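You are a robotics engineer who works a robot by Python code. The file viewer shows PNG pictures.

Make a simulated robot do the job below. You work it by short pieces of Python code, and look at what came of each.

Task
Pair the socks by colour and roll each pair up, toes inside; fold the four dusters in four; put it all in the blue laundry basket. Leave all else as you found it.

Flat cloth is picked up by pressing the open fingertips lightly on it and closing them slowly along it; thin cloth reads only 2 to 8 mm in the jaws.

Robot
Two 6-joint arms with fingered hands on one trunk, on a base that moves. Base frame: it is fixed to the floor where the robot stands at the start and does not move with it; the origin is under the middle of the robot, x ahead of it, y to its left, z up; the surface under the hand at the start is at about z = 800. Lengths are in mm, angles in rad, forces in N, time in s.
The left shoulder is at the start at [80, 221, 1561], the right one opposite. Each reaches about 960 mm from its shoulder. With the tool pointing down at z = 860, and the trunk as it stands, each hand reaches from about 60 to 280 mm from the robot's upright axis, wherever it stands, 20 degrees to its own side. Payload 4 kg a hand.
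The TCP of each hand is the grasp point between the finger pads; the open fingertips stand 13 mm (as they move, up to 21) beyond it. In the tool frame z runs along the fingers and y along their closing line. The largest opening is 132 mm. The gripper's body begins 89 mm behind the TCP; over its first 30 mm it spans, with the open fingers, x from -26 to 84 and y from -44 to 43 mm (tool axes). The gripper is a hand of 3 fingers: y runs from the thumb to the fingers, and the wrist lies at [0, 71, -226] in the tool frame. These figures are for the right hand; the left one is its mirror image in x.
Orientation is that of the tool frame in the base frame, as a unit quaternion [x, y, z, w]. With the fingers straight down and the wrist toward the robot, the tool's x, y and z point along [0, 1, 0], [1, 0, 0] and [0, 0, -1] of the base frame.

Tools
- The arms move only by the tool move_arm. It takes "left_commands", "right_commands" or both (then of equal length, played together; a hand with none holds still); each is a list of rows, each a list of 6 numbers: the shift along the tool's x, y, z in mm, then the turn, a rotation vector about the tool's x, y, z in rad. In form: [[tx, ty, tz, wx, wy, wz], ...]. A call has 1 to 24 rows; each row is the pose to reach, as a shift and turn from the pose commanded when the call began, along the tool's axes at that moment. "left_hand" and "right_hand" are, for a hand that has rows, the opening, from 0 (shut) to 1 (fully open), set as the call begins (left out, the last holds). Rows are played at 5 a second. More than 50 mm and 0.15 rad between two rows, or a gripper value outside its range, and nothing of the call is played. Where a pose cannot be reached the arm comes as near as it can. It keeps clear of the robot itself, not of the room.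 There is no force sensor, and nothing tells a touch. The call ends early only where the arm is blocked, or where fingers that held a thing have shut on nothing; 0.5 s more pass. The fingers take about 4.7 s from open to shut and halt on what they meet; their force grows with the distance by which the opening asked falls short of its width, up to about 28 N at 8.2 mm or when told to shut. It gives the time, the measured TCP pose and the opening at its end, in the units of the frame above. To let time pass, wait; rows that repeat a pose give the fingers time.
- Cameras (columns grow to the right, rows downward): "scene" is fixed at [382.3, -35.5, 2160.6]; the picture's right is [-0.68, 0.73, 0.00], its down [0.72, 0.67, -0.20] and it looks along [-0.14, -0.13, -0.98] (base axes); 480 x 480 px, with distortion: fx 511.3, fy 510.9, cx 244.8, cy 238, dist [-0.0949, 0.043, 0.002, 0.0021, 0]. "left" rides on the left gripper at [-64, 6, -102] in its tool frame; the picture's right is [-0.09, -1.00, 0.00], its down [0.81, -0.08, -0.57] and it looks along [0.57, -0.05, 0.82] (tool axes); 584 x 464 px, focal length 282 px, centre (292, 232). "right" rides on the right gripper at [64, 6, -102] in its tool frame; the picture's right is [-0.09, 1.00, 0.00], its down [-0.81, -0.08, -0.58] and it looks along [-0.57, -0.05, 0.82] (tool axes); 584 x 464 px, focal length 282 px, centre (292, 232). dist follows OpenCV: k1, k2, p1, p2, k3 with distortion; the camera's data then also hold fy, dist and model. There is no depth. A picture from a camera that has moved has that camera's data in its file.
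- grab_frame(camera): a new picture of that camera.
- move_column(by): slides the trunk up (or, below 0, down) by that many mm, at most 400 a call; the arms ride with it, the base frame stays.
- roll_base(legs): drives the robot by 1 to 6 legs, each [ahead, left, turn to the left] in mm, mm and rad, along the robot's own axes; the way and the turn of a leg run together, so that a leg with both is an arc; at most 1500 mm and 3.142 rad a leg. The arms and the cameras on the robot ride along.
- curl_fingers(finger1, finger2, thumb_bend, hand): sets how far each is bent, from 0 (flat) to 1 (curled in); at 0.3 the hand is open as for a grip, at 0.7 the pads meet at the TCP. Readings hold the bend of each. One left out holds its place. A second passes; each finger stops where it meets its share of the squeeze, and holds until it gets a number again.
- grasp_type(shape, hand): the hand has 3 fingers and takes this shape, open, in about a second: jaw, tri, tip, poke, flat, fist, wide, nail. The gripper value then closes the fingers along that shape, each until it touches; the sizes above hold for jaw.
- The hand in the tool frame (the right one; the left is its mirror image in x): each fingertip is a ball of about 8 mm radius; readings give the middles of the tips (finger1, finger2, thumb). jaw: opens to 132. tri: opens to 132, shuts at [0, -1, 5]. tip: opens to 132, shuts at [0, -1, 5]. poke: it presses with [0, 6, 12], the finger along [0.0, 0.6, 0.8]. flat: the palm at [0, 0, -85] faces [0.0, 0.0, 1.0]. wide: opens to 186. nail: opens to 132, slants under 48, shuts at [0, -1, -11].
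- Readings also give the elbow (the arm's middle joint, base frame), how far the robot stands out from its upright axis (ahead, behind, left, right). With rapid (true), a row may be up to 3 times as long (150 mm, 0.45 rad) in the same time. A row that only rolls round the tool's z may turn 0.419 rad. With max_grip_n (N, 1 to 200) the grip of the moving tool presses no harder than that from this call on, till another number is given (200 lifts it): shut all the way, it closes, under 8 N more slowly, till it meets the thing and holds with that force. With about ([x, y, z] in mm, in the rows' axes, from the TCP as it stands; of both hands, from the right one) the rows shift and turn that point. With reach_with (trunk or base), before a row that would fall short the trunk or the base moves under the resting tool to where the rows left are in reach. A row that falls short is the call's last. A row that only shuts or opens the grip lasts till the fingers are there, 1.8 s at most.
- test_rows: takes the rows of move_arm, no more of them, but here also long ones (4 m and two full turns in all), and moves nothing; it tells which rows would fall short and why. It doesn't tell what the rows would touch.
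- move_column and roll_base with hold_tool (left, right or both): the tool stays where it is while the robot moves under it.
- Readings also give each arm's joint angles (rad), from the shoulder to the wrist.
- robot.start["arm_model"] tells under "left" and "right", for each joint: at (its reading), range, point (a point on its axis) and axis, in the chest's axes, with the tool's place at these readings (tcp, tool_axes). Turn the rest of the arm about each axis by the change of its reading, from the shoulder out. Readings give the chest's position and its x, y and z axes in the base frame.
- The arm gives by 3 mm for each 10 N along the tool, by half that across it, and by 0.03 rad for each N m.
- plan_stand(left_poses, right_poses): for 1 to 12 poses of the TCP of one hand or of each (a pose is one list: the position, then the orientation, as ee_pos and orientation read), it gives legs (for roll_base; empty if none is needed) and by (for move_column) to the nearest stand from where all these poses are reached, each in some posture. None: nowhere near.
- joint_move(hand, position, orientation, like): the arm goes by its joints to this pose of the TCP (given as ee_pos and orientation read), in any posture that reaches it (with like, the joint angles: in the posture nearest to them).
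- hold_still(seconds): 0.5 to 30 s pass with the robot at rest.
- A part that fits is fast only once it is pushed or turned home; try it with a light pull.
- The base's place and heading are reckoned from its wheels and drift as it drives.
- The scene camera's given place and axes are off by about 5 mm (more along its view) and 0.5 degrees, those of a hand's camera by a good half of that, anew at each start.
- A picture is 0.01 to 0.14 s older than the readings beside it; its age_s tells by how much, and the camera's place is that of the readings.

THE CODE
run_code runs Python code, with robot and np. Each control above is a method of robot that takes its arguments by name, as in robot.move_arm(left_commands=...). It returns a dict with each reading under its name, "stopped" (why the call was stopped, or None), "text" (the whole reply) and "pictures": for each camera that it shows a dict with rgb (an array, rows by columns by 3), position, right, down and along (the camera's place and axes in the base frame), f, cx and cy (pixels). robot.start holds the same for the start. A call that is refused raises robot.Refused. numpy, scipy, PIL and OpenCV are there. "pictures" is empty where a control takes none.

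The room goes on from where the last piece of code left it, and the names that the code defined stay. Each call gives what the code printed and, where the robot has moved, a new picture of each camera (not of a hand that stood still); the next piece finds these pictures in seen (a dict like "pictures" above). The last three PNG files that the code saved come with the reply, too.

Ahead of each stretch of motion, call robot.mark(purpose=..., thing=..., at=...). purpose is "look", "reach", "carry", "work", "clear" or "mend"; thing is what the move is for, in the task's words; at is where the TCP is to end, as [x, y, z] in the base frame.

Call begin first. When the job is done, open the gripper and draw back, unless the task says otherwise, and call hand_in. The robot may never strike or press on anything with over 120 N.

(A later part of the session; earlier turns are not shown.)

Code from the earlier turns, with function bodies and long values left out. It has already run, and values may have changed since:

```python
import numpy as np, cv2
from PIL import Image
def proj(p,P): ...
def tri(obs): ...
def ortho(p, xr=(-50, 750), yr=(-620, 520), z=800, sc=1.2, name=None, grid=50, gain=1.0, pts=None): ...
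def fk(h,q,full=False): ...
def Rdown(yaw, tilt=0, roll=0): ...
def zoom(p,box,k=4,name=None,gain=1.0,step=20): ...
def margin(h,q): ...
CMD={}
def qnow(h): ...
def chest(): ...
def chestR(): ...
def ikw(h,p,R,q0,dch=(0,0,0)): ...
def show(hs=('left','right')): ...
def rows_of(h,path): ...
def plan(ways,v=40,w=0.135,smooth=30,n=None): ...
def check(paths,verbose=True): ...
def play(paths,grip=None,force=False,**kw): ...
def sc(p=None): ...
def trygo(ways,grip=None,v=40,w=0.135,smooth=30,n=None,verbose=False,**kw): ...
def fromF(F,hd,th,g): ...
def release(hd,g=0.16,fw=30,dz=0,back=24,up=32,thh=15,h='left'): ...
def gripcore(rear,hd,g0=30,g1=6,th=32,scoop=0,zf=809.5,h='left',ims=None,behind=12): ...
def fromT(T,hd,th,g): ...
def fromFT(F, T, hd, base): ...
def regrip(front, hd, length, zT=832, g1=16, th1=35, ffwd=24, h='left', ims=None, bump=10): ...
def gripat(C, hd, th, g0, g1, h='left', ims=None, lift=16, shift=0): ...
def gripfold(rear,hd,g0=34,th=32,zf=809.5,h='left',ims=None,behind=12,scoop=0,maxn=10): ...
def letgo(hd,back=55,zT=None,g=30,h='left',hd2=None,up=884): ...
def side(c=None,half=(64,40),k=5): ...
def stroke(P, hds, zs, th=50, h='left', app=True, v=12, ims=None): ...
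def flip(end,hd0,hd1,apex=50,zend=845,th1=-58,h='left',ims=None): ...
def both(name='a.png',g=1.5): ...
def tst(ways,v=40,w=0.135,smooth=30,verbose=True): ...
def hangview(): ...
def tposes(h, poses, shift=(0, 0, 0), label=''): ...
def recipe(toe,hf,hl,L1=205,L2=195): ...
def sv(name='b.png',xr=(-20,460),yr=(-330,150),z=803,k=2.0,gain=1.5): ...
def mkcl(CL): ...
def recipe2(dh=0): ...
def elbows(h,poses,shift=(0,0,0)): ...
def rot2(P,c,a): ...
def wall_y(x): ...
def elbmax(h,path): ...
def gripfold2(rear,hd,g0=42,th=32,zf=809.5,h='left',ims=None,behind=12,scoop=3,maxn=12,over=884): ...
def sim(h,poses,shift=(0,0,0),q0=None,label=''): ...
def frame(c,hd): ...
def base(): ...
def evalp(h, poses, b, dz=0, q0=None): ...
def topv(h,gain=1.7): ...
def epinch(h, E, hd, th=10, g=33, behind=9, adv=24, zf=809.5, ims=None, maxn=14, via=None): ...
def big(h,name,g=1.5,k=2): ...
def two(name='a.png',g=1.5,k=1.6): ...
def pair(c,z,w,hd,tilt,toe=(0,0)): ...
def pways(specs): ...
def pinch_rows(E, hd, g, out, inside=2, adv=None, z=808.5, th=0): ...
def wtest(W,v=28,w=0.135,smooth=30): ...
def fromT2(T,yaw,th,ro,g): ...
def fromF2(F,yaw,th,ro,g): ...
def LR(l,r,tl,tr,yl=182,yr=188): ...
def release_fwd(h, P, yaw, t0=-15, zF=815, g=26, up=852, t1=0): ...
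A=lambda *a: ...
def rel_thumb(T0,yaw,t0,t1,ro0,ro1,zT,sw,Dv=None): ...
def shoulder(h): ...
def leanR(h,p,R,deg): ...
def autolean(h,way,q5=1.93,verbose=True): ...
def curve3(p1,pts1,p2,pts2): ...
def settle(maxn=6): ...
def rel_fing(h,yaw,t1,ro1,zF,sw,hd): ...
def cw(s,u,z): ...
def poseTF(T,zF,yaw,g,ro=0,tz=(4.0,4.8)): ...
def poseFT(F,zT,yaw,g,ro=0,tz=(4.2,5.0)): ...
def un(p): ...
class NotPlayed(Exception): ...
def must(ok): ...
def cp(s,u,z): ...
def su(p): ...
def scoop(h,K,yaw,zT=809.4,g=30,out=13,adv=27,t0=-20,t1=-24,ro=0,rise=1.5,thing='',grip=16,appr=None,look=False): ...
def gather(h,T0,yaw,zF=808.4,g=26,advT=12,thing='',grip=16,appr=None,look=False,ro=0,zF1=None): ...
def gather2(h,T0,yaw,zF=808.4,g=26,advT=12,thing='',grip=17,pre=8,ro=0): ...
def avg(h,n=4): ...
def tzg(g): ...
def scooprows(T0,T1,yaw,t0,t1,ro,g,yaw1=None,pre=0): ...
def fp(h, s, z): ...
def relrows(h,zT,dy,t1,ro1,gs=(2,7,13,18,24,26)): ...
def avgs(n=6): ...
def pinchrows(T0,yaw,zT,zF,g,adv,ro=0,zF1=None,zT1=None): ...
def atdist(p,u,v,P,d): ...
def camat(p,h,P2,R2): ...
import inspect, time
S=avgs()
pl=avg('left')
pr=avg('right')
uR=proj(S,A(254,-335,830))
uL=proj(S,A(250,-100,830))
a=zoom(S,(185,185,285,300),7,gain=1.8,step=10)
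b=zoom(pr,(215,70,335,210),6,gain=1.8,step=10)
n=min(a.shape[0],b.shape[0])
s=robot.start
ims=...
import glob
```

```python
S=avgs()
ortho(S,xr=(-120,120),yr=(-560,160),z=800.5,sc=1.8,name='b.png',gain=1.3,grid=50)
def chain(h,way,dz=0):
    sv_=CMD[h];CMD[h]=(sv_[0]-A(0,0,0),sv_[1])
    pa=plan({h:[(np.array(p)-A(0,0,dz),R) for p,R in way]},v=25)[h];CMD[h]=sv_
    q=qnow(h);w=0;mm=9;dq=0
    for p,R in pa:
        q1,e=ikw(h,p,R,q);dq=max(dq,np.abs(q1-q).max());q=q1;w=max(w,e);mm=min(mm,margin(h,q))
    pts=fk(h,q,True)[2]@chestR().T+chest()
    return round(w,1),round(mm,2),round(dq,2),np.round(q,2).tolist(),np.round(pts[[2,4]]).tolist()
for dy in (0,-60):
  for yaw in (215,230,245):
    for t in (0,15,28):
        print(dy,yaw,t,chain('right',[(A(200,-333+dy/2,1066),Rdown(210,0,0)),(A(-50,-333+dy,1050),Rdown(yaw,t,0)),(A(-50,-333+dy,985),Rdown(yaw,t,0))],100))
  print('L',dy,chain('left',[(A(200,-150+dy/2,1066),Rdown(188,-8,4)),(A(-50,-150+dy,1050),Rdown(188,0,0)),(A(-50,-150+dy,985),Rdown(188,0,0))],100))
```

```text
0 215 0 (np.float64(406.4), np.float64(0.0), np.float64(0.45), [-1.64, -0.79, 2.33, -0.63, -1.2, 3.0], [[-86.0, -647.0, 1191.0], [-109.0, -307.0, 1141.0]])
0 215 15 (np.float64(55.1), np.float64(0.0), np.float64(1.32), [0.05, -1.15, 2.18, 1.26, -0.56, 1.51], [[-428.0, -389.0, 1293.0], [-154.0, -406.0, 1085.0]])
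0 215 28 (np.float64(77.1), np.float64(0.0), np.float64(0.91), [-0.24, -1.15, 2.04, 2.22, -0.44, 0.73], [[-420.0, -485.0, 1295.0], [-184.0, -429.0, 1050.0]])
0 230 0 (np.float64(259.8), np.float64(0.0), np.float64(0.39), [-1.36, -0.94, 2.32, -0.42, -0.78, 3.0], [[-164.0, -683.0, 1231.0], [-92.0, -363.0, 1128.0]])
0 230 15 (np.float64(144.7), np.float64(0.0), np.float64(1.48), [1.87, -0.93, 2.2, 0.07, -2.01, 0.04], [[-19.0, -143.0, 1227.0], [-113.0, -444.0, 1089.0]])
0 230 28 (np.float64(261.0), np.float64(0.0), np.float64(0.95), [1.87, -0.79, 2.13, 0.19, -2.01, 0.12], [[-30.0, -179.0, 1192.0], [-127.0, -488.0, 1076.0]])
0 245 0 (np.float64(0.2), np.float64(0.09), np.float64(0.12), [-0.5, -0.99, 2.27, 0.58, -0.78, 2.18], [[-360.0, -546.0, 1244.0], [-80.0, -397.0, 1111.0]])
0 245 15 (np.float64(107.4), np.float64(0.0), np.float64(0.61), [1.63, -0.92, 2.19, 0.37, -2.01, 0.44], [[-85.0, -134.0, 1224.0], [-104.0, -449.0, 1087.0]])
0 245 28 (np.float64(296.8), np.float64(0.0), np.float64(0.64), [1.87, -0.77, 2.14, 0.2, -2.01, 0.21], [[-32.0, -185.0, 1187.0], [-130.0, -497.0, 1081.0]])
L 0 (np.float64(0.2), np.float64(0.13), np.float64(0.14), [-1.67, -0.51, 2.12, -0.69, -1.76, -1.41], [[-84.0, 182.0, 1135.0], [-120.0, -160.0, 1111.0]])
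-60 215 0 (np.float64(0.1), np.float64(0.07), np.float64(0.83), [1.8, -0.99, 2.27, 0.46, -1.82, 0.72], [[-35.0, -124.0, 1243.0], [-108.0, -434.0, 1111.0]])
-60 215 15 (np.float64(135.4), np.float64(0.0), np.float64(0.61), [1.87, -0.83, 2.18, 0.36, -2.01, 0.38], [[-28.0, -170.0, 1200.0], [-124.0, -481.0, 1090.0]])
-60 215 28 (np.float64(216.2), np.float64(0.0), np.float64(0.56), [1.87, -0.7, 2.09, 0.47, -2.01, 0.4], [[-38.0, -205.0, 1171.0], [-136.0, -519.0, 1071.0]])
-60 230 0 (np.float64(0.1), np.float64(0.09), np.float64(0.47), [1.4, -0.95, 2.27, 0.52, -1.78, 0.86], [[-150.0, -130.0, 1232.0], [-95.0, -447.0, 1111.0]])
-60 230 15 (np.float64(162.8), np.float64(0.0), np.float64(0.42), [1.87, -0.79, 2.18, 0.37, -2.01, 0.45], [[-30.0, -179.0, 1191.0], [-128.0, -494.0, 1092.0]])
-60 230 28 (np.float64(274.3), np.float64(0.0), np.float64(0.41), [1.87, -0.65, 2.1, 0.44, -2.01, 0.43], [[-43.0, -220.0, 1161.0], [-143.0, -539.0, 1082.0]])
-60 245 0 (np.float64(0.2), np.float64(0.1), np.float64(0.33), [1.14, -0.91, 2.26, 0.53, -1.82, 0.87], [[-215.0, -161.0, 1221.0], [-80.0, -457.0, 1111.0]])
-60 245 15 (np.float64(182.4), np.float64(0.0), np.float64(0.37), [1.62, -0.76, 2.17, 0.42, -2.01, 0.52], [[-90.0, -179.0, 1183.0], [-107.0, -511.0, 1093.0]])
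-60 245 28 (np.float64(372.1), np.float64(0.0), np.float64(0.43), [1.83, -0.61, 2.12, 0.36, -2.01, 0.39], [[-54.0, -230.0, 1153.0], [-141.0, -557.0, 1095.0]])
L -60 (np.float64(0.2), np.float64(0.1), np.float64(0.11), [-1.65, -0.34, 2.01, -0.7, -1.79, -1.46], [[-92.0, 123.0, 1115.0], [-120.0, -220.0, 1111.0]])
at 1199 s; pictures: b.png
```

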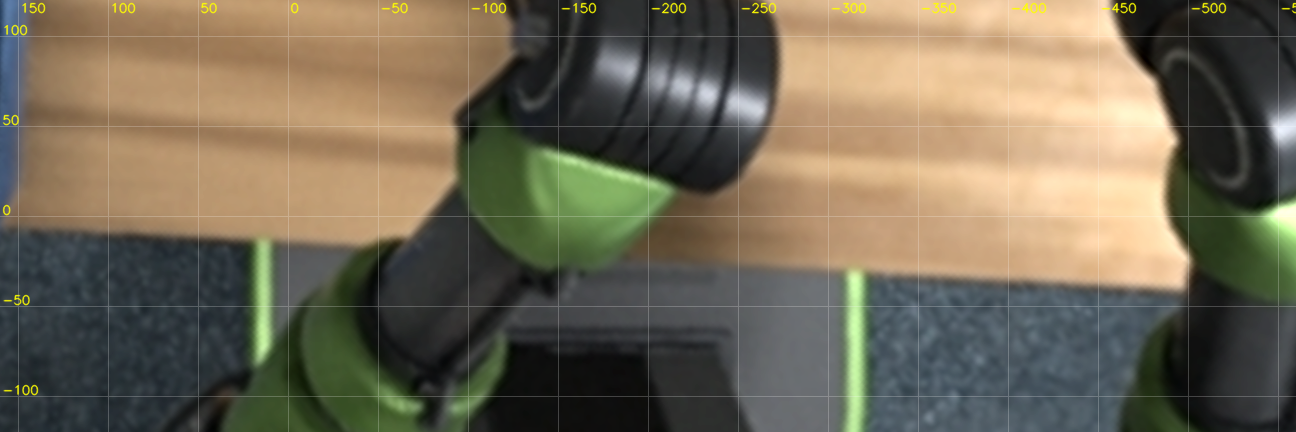

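```python
import itertools
def simlay(trajs,T=2.6,dt=4e-4,N=18,PAR=None):
    PAR=PAR or list(itertools.product((0.21,0.238),(0.02,0.032),(0.3,0.7),(0.3,2.5),(0.05,0.12),(70,)))
    M=len(trajs);K=len(PAR);Pm=np.array(PAR*M);L,c,mu,dr,tau,curl=[Pm[:,i][:,None] for i in range(6)]
    ds=L/(N-1);tt=np.arange(0,T,dt)
    aim=np.array([[np.interp(tt,np.arange(len(r))*0.2,np.array(r)[:,j]) for j in (0,1)] for r in trajs])/1000;aim[:,1]-=0.8015
    aim=np.repeat(aim,K,0);h1=aim[:,:,0].copy();h2=h1.copy()
    X=np.zeros((M*K,N,2));X[:,:,0]=h1[:,:1];X[:,:,1]=h1[:,1:]-ds*np.arange(N);V=np.zeros_like(X)
    th0=np.zeros((M*K,N-2));th0[:,-1]=np.radians(curl[:,0])*0.4;th0[:,-2]=np.radians(curl[:,0])*0.6
    EI=9.81*c**3;ks=(12.0/ds)**2;snap=[]
    for it in range(-1500,len(tt)):
        a_=aim[:,:,max(it,0)];h1+=(a_-h1)*dt/tau;h2+=(h1-h2)*dt/tau
        E=X[:,1:]-X[:,:-1];l=np.linalg.norm(E,axis=2);e=E/l[...,None];dV=V[:,1:]-V[:,:-1]
        f=(ks*(l-ds)+150*(dV*e).sum(2))[...,None]*e
        nrm=np.stack([-e[...,1],e[...,0]],-1);om=(dV*nrm).sum(2)/l
        th=np.arctan2(e[:,:-1,0]*e[:,1:,1]-e[:,:-1,1]*e[:,1:,0],(e[:,:-1]*e[:,1:]).sum(2))
        m=EI/ds**2*((th-th0)+0.008*(om[:,1:]-om[:,:-1]));mm=np.zeros((M*K,N-1));mm[:,1:]+=m;mm[:,:-1]-=m
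        f=f+(mm/l)[...,None]*nrm
        Ac=np.zeros_like(X);Ac[:,:-1]+=f;Ac[:,1:]-=f;Ac[...,1]-=9.81;Ac-=(dr if it>=0 else dr*0+12)[...,None]*V
        V+=Ac*dt;pen=(X[...,1]+V[...,1]*dt)<0
        dvn=np.where(pen,-X[...,1]/dt-V[...,1],0).clip(0);V[...,1]+=dvn;V[...,0]-=np.sign(V[...,0])*np.minimum(abs(V[...,0]),mu*dvn)
        V[:,0]=(h2-X[:,0])/dt;X+=V*dt
        if it>=0 and it%250==0: snap.append(X.copy())
    ok=(X[:,-1,0]<X[:,-2,0])&(X[:,-2,0]<X[:,-3,0])&(X[:,-3,0]<X[:,-4,0])&(X[:,-4,0]<X[:,-5,0])
    return ok.reshape(M,K),X.reshape(M,K,N,2),np.array(snap)
TR={'slow':[(235,1066),(235,1040),(275,1030),(315,1020),(350,990),(375,950),(395,910),(400,893)],
'fast1':[(235,1066),(345,1035),(420,950),(430,893)],
'fast2':[(235,1066),(350,1050),(430,960),(440,893)],
'sw1':[(235,1066),(190,1066),(145,1066),(195,1055),(243,1020),(290,985),(330,950),(360,915),(380,893)],
'sw2':[(235,1066),(190,1066),(145,1066),(230,1040),(310,980),(370,920),(390,893)],
'sw3':[(235,1066),(190,1062),(145,1056),(250,1035),(345,960),(390,893)],
'sw4':[(235,1066),(190,1062),(145,1056),(260,1000),(350,930),(390,893)],
'sw5':[(235,1066),(190,1062),(145,1056),(270,1040),(380,950),(410,893)],
'sw6':[(235,1066),(145,1056),(145,1056),(260,1020),(360,940),(400,893)]}
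t0=time.time();ok,Xf,snap=simlay(list(TR.values()));print(time.time()-t0)
for k,o,x in zip(TR,ok,Xf): print(k,o.mean(),''.join('#' if v else '.' for v in o),np.round(np.percentile(x[:,-1,0]*1000,[0,50,100])))
```

```text
7.968273878097534
slow 0.53125 ...............################# [249. 293. 396.]
fast1 1.0 ################################ [282. 327. 391.]
fast2 1.0 ################################ [299. 347. 413.]
sw1 0.625 .......#...#..################## [193. 261. 394.]
sw2 1.0 ################################ [204. 263. 356.]
sw3 1.0 ################################ [212. 273. 378.]
sw4 1.0 ################################ [195. 253. 343.]
sw5 1.0 ################################ [242. 309. 421.]
sw6 1.0 ################################ [217. 288. 432.]
at 1199 s; pictures: none, as the robot has not moved
```

```python
TR={'fast1':[(235,1066),(345,1035),(420,950),(430,893)],
'f3':[(235,1066),(335,1010),(400,935),(425,900),(440,893)],
'sw4':[(235,1066),(190,1062),(145,1056),(260,1000),(350,930),(390,893),(420,893)],
'sw7':[(235,1066),(195,1064),(155,1058),(250,1010),(325,940),(365,905),(400,893),(420,893)],
'sw8':[(235,1066),(195,1064),(155,1058),(265,1015),(335,935),(370,900),(400,893),(420,893)],
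'sw9':[(235,1066),(155,1060),(255,1020),(330,940),(370,900),(400,893),(420,893)]}
PAR=list(itertools.product((0.21,0.238),(0.02,0.035),(0.25,0.6),(0.3,2.5),(0.06,0.15),(70,110)))
ok,Xf,snap=simlay(list(TR.values()),PAR=PAR)
im=np.full((len(TR)*170,1200,3),255,np.uint8)
for i,(k,o,x) in enumerate(zip(TR,ok,Xf)):
    print(k,o.mean(),''.join('#' if v else '.' for v in o),np.round(np.percentile(x[:,-1,0]*1000,[0,50,100])))
    for j in range(len(PAR)):
        cv2.polylines(im,[np.c_[(x[j,:,0]*1000-150)*1.5,i*170+160-x[j,:,1]*1500].astype(np.int32)],False,(0,120,0) if o[j] else (255,0,0),1)
    for s_ in snap[:16]:
        xx=s_[i*len(PAR)+40];cv2.polylines(im,[np.c_[600+(xx[:,0]*1000)*0.6*2,i*170+165-xx[:,1]*600].astype(np.int32)],False,(0,0,255),1)
Image.fromarray(im).save('a.png')
```

```text
fast1 0.84375 #...#.#.###.###.###########.#######.###.######################## [280. 334. 425.]
f3 0.921875 ###.###.###.#######################.###.######################## [255. 300. 359.]
sw4 0.953125 ###.###.###############################.######################## [224. 259. 355.]
sw7 0.953125 ###.###.###############################.######################## [224. 256. 323.]
sw8 0.953125 ###.###.###############################.######################## [224. 258. 332.]
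sw9 0.96875 ###.###################################.######################## [224. 256. 316.]
at 1199 s; pictures: a.png
```

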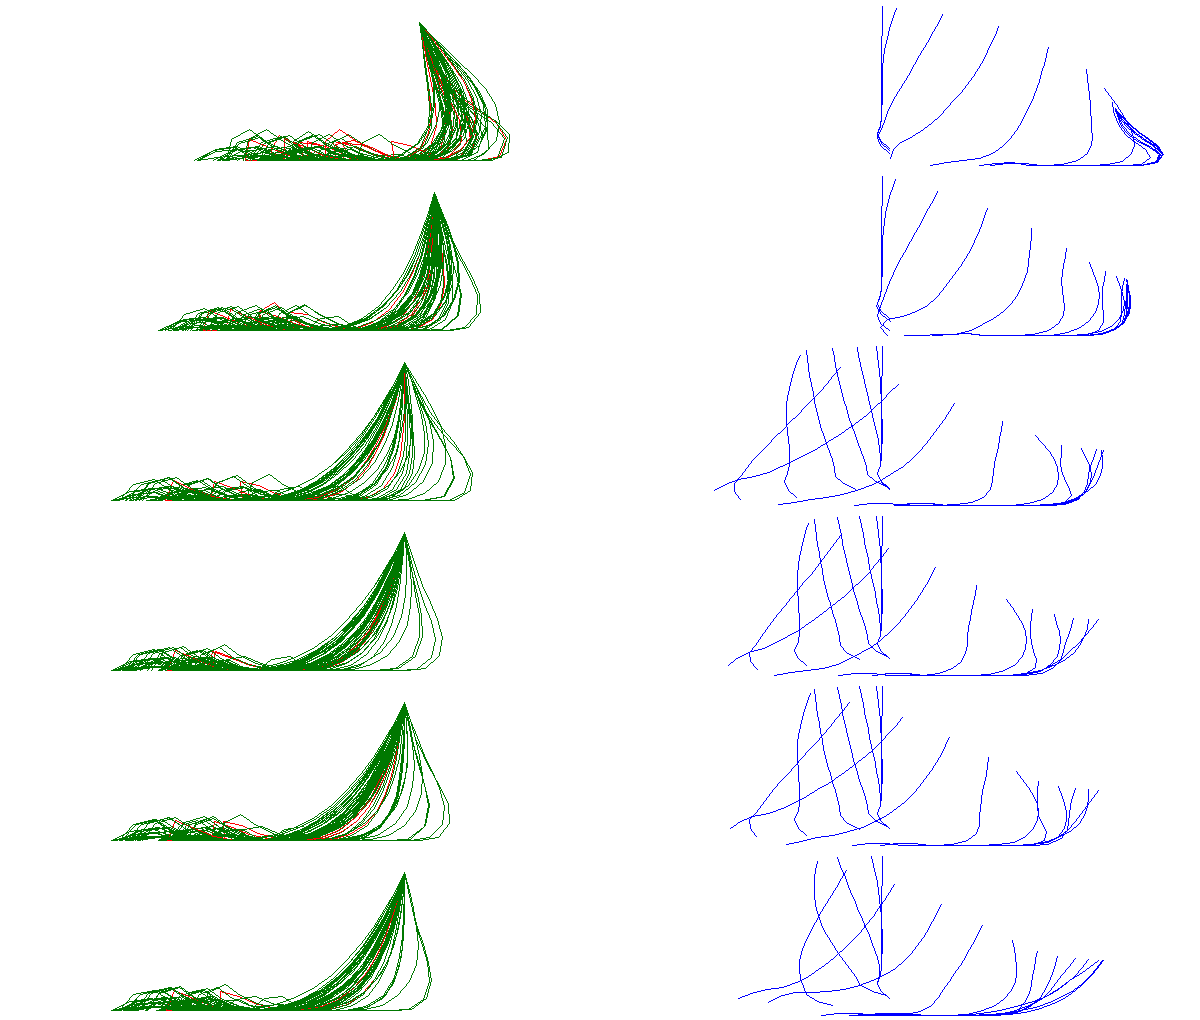

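```python
rowsxz=[(195,1064,215),(158,1058,221),(255,1012,211),(328,940,204),(365,905,201),(392,893,200),(408,893,200)]
sp=[3,3,3,3,2,1,0]
PA={'left':[(A(x,-150-s,z),Rdown(188,-8,4)) for (x,z,yw),s in zip(rowsxz,sp)],'right':[(A(x,-333+s,z),Rdown(yw,-3,-2)) for (x,z,yw),s in zip(rowsxz,sp)]}
check(PA,True)
t=robot.test_rows(**{h+'_commands':rows_of(h,PA[h]) for h in PA})['text'];print(t[:400])
if t.startswith('every'):
    robot.mark(purpose='work',thing='red duster: sweep it out flat on the table',at=[408,-150,893])
    play(PA,force=True,rapid=True)
    show(); sv('b.png',xr=(120,520),yr=(-440,-20),k=2.2); two('a.png')
```

```text
left n 7 err 0.3@3 margin 0.19 dq 0.35 step 107 0.000 zmin 893 wrist xmax 367 ymax -140 zmin 1126 qend [-0.35, 0.32, 1.33, -0.23, -1.13, -2.57]
right n 7 err 0.1@3 margin 0.06 dq 0.35 step 107 0.175 zmin 893 wrist xmax 355 ymax -359 zmin 1122 qend [-0.11, 0.21, 1.46, 0.2, -1.06, 2.87]
every row is in reach
left fingertips at the last pose, as now bent (base frame): [[402.0, -139.0, 888.0], [412.0, -162.0, 890.0], [414.0, -149.0, 891.0]]
right fingertips at the last pose, as now bent (base frame): [[411.0, -344.0, 890.0], [399.0, -323.0, 889.0], [413.0, -331.0, 889.0]]
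t 1200.8 stopped None chest [-175.6, -189.2, 1481.4]
left [ 407.6 -150.5  893.8] [-172.1   -8.     3.8] cmd [ 408. -150.  893.] gap 0.0 q [-0.35, 0.3, 1.35, -0.23, -1.14, -2.58] tips [[-12.3, 4.3, 4.9], [12.2, -2.8, 3.8], [-0.2, -6.6, 1.6]]
right [ 407.5 -331.9  894.6] [-159.9   -3.2   -2.1] cmd [ 408. -333.  893.] gap 0.0 q [-0.12, 0.2, 1.49, 0.2, -1.07, 2.88] tips [[11.3, 1.4, 4.2], [-11.8, 5.3, 5.4], [-0.2, -5.3, 4.9]]
at 1201 s; pictures: scene, right, left, b.png, a.png
```

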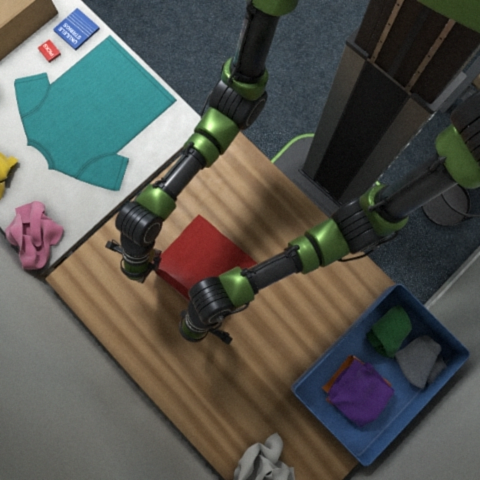

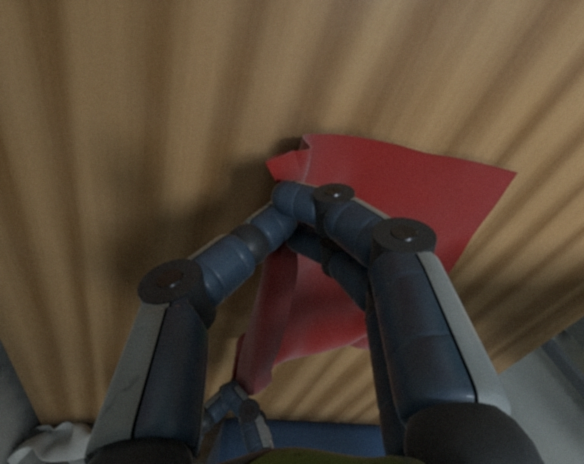

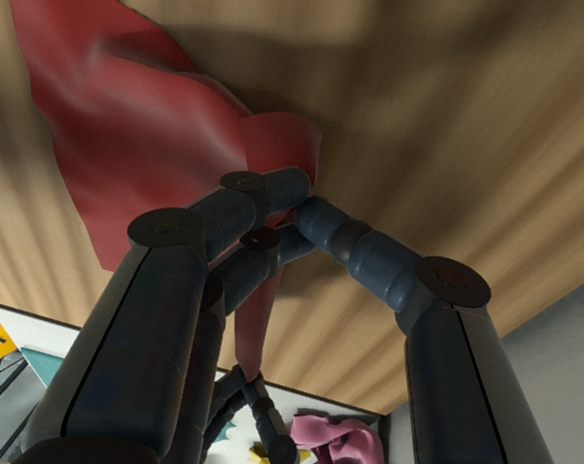

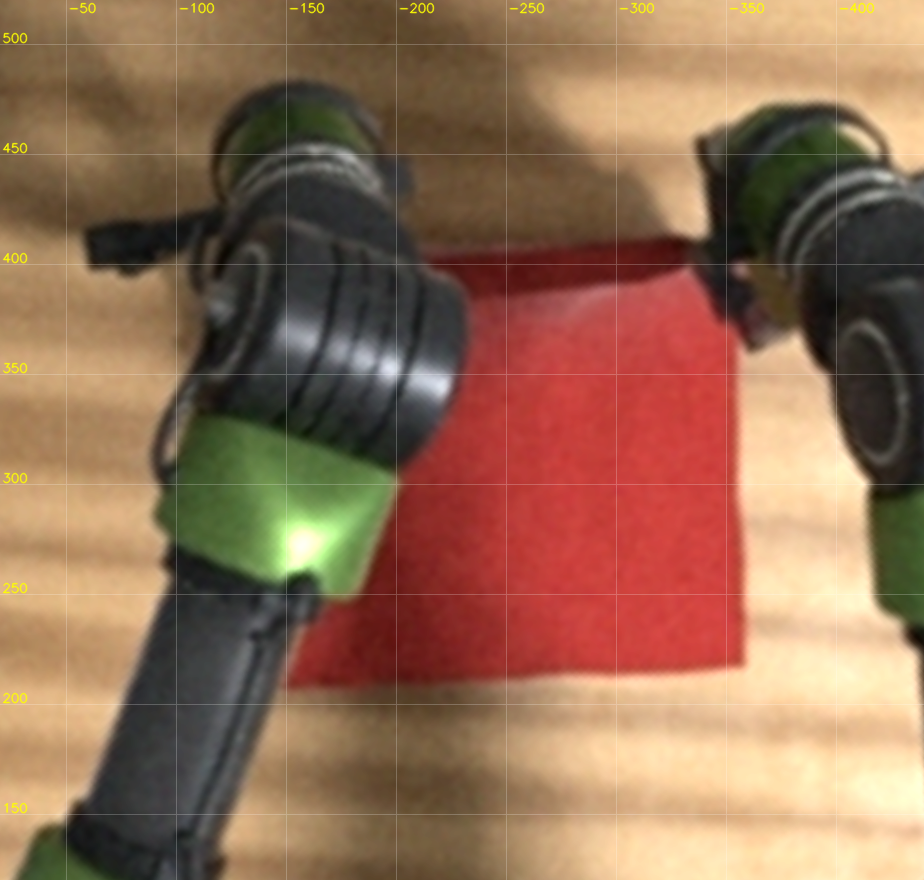

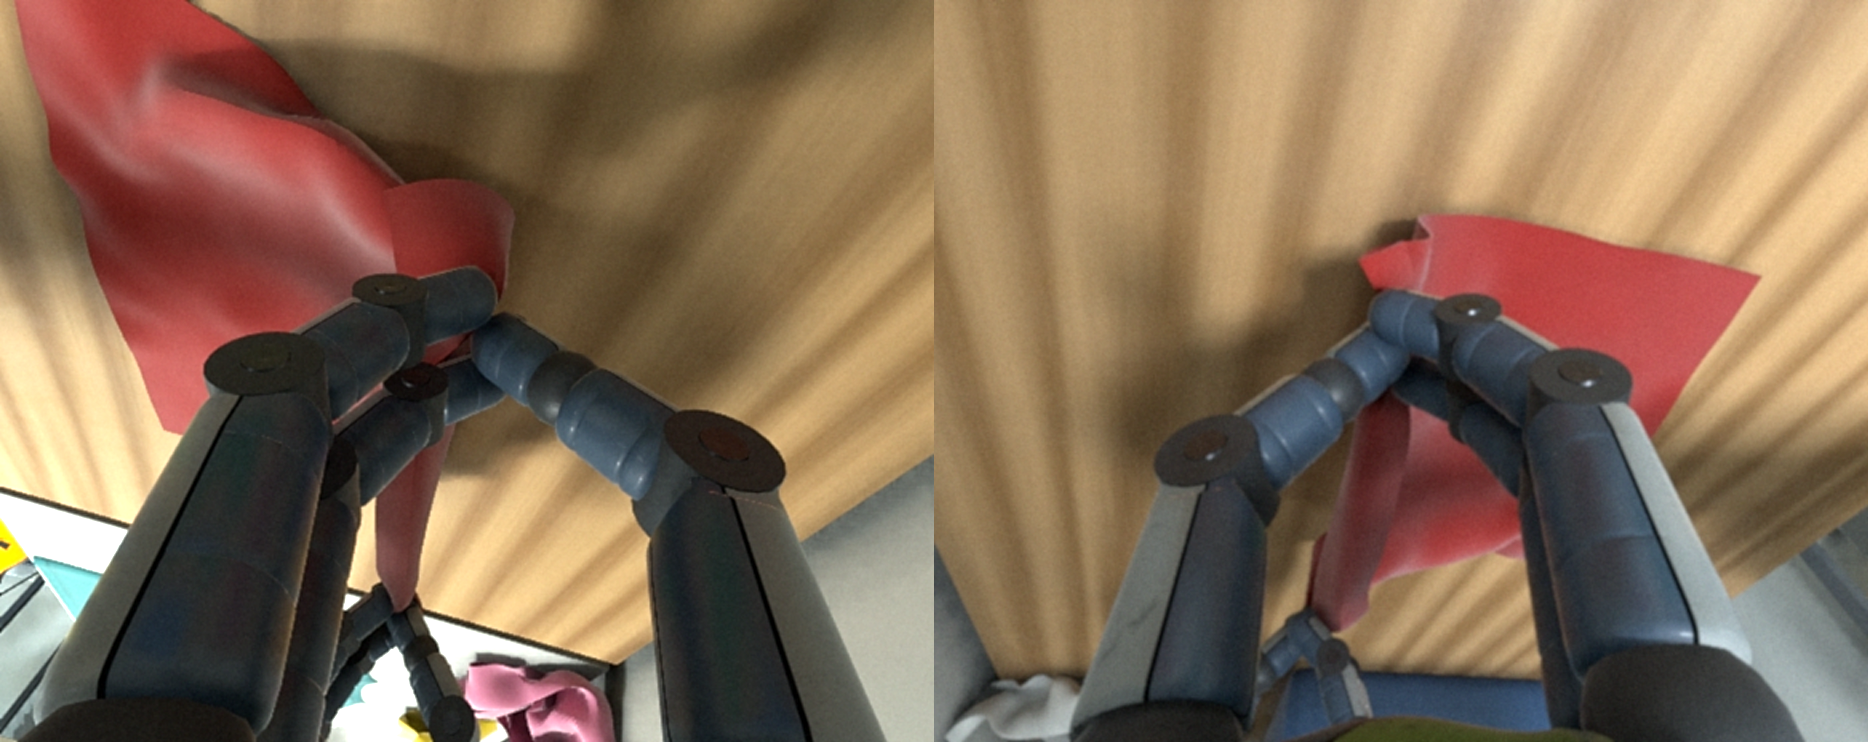

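```python
pl=avg('left');pr=avg('right');S=avgs()
a=ortho(pl,xr=(170,450),yr=(-380,-50),z=803,sc=2.6,gain=2.0,grid=50);b=ortho(pr,xr=(170,450),yr=(-390,-60),z=803,sc=2.6,gain=1.8,grid=50)
Image.fromarray(np.hstack([a,b])).save('a.png')
a=zoom(pl,(0,0,400,400),2.2,gain=2.3,step=20);b=zoom(pr,(200,100,400,420),2.75,gain=2.0,step=20)
Image.fromarray(np.hstack([a,b])).save('b.png')
```

```text
at 1201 s; pictures: a.png, b.png
```

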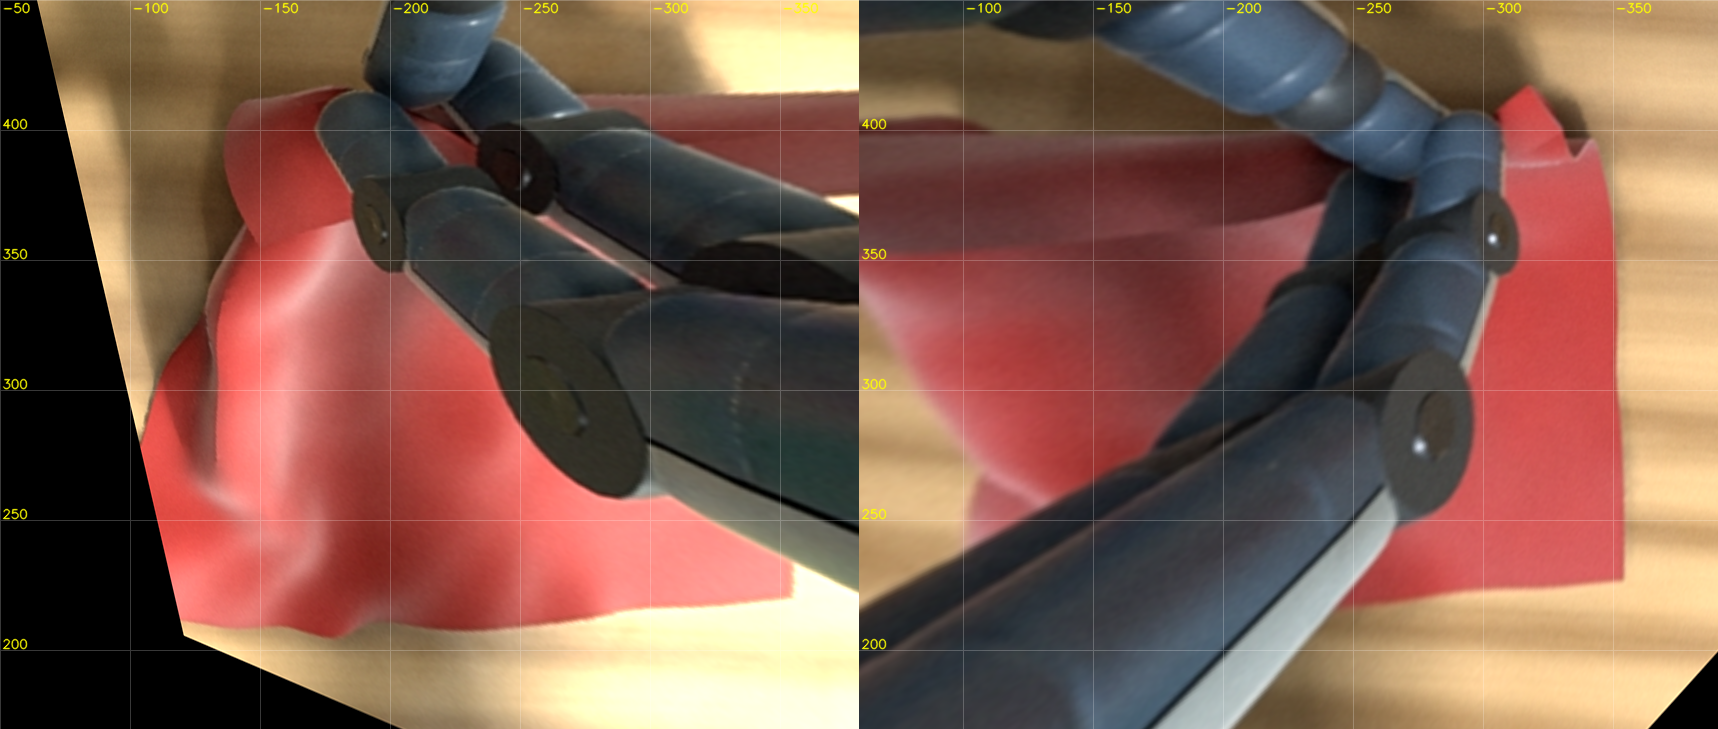

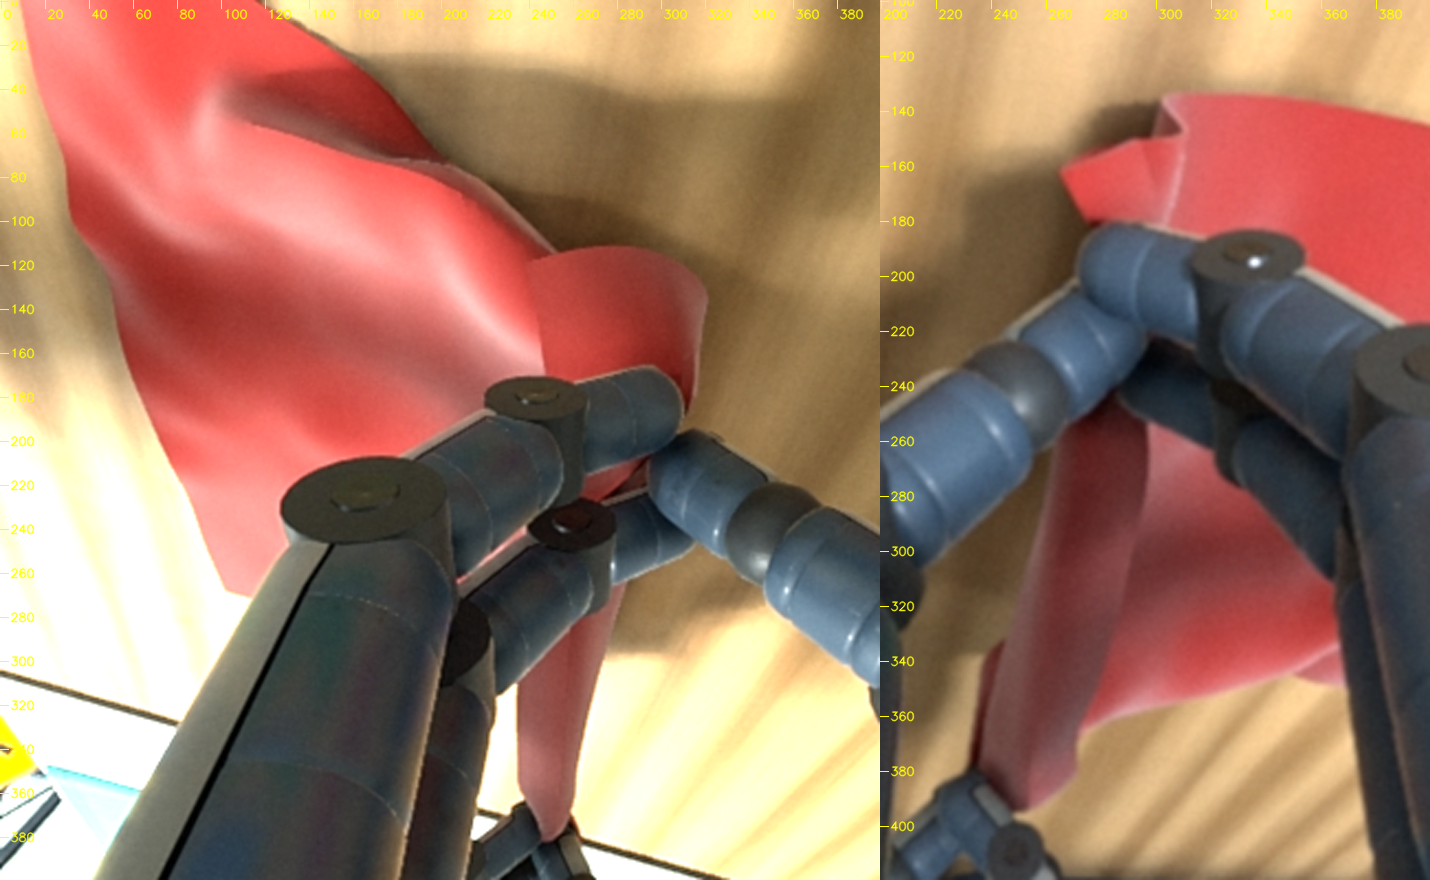

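```python
W={'left':[(A(368,-150,896),Rdown(188,-8,4)),(A(335,-150,892),Rdown(187,-8,4)),(A(302,-150,874),Rdown(186,-8,3)),(A(276,-150,851),Rdown(185,-8,2)),(A(260,-150,830),Rdown(184,-8,2))],
'right':[(A(368,-333,899),Rdown(200,-3,-2)),(A(333,-333,897),Rdown(200,-3,-2)),(A(298,-333,878),Rdown(201,-4,-2)),(A(270,-333,852),Rdown(202,-5,-1)),(A(252,-333,829),Rdown(203,-6,0))]}
robot.mark(purpose='work',thing='red duster: first fold',at=[260,-150,830])
if wtest(W,v=22): must(trygo(W,v=22))
show(); sv('b.png',xr=(120,460),yr=(-420,-20),k=2.2); two('a.png')
pl=avg('left');pr=avg('right')
a=ortho(pl,xr=(170,400),yr=(-300,-60),z=806,sc=3.4,gain=2.0,grid=50);b=ortho(pr,xr=(170,400),yr=(-400,-160),z=806,sc=3.4,gain=1.8,grid=50)
Image.fromarray(np.hstack([a,b])).save('c.png')
```

```text
left n 10 err 0.1@9 margin 0.43 dq 0.07 step 19 0.014 zmin 830 wrist xmax 356 ymax -139 zmin 1063 qend [-0.5, -0.04, 1.6, -0.31, -1.08, -2.47]
right n 10 err 0.1@0 margin 0.10 dq 0.08 step 20 0.022 zmin 829 wrist xmax 343 ymax -351 zmin 1061 qend [-0.19, -0.17, 1.72, 0.15, -0.97, 2.88]
    ['every row is in reach'] (323, array([ -78.,   21., 1105.]))
t 1203.4 stopped None chest [-177.2, -189.2, 1481.4]
left [ 261.2 -150.4  830.4] [-175.9   -7.9    2. ] cmd [ 260. -150.  830.] gap 0.0 q [-0.5, -0.04, 1.6, -0.31, -1.08, -2.47] tips [[-12.3, 4.3, 4.9], [12.2, -2.8, 3.8], [-0.2, -6.6, 1.6]]
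right [ 253.  -332.   830.3] [-1.571e+02 -5.900e+00 -1.000e-01] cmd [ 252. -333.  829.] gap 0.0 q [-0.2, -0.17, 1.73, 0.14, -0.98, 2.89] tips [[11.3, 1.4, 4.2], [-11.8, 5.3, 5.4], [-0.2, -5.3, 4.9]]
at 1203 s; pictures: scene, right, left, b.png, a.png, c.png
```

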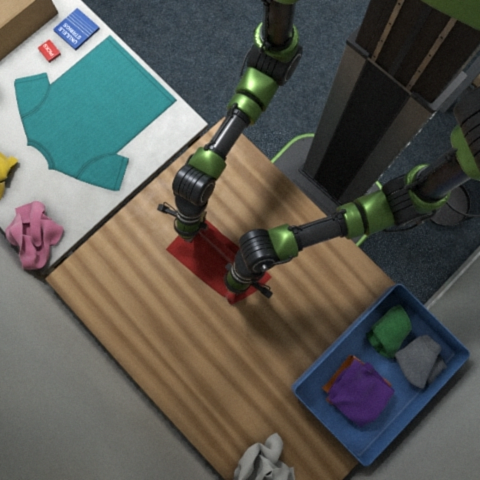

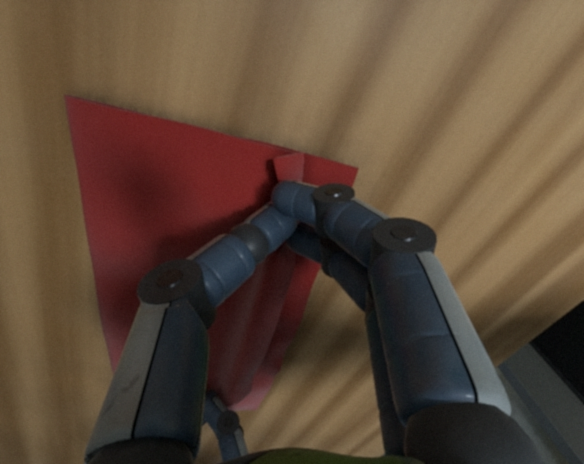

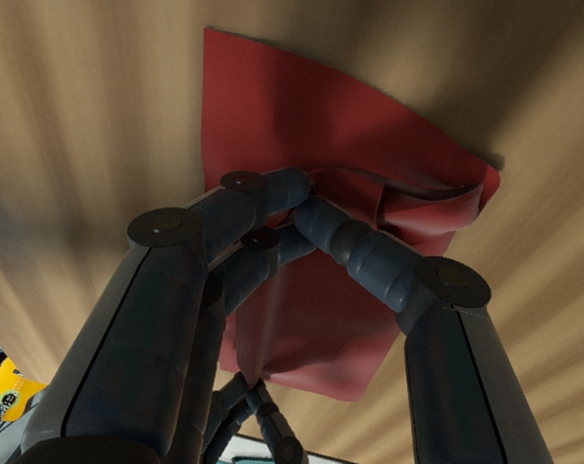

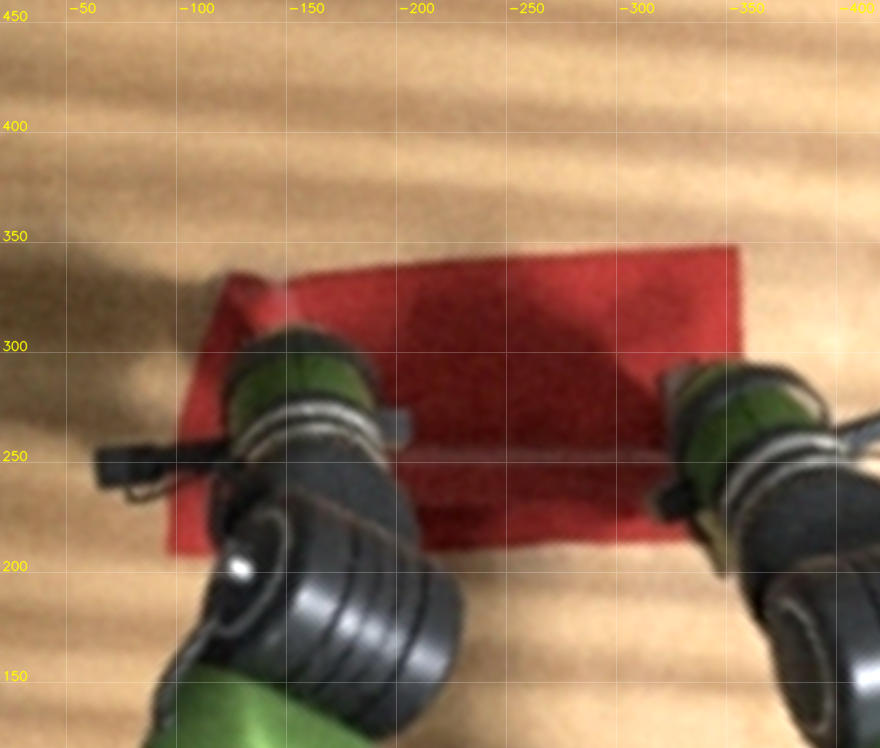

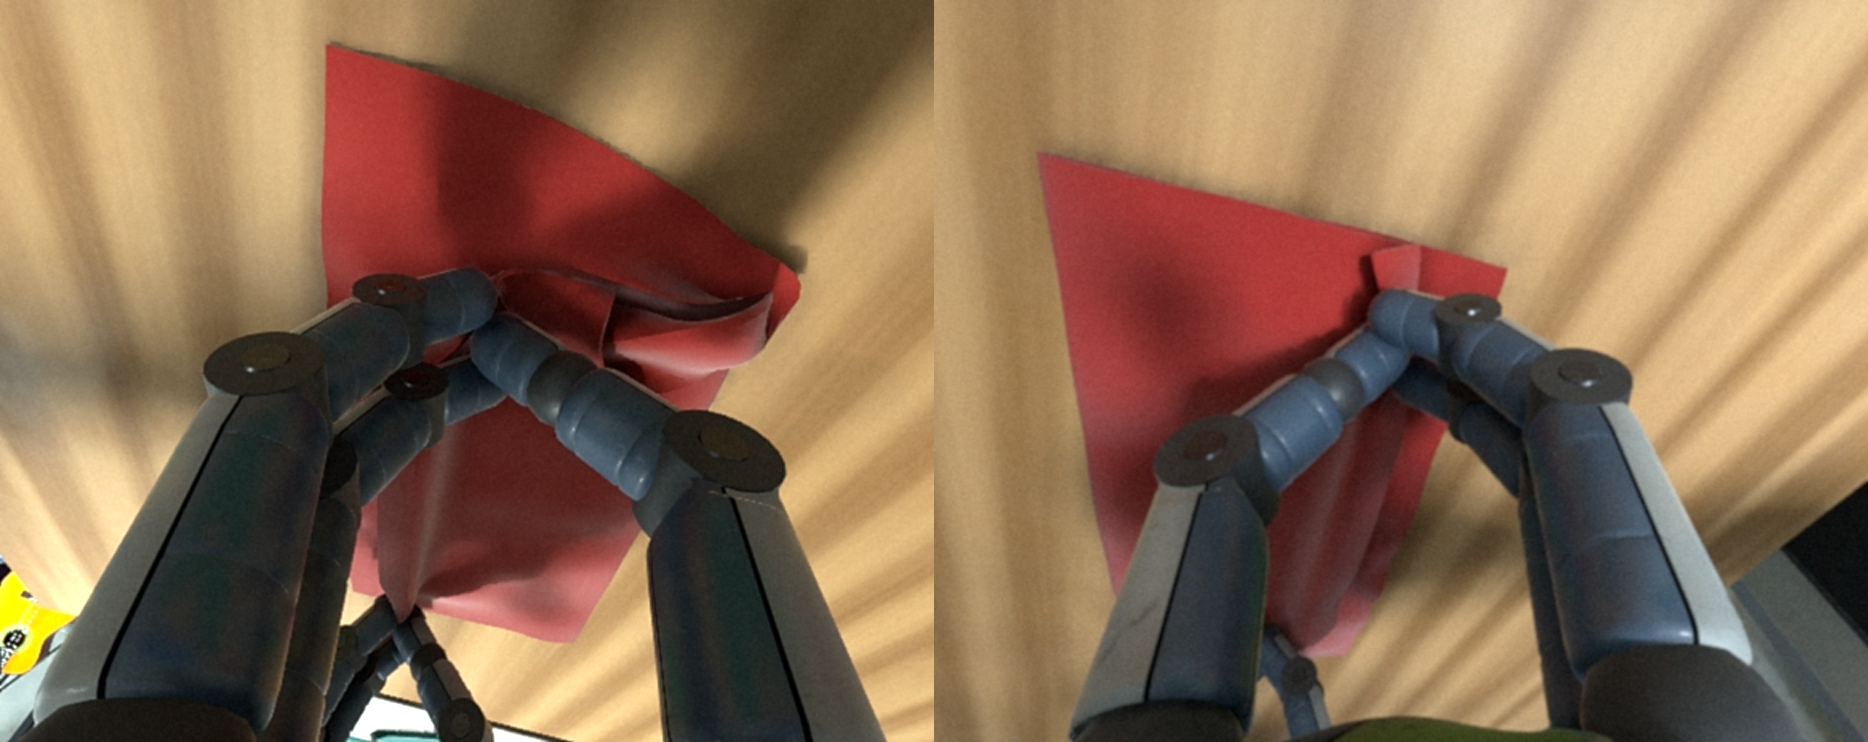

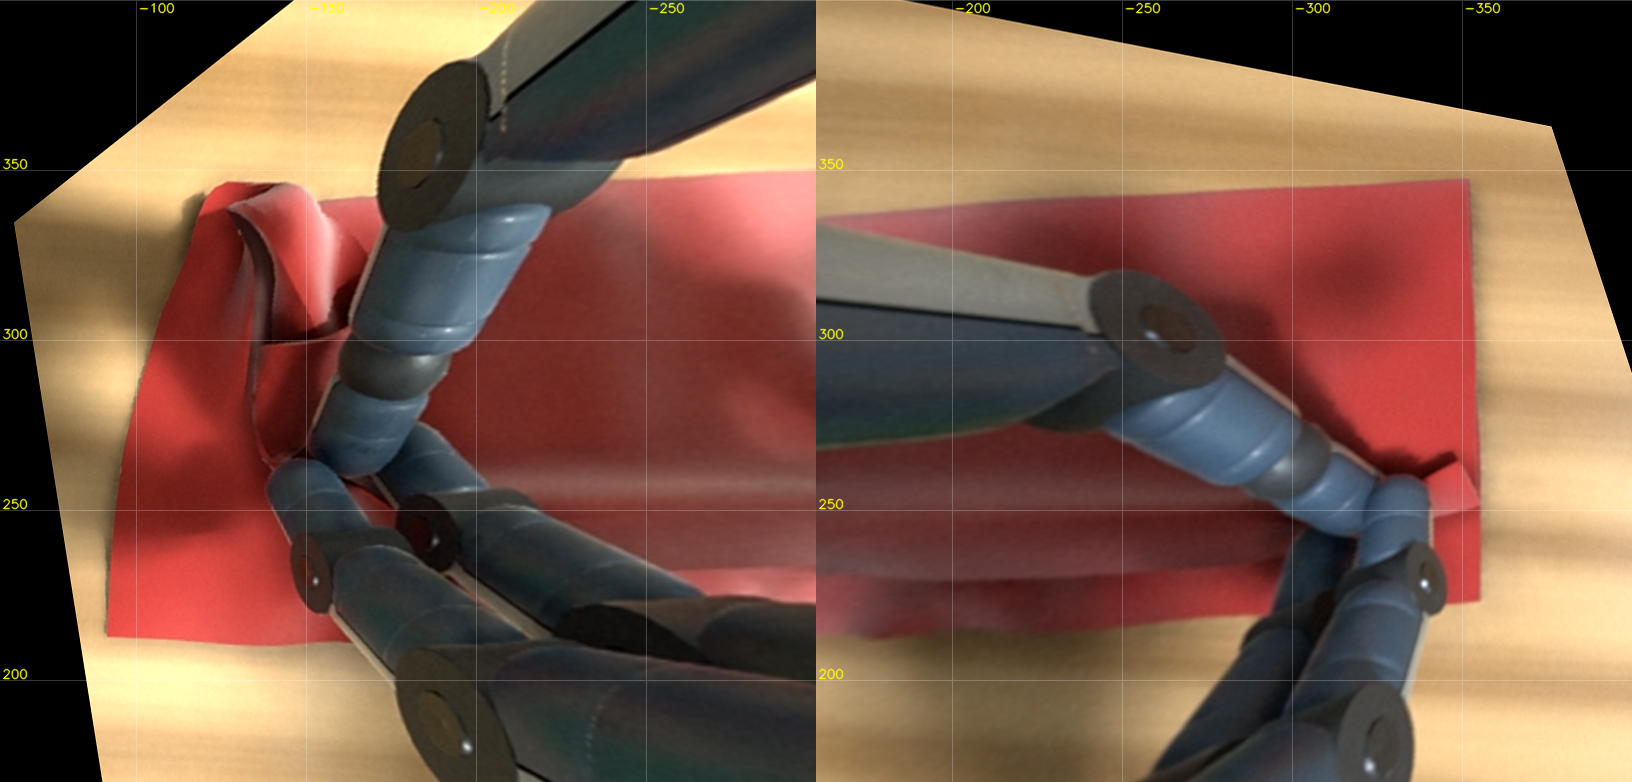

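```python
zoom(pl,(270,120,520,300),6,name='a.png',gain=2.4,step=20)
S=avgs();zoom(S,(205,255,285,320),12,name='b.png',gain=2.0,step=10)
zoom(pr,(170,340,300,464),7,name='c.png',gain=2.4,step=20)
```

```text
at 1203 s; pictures: a.png, b.png, c.png
```

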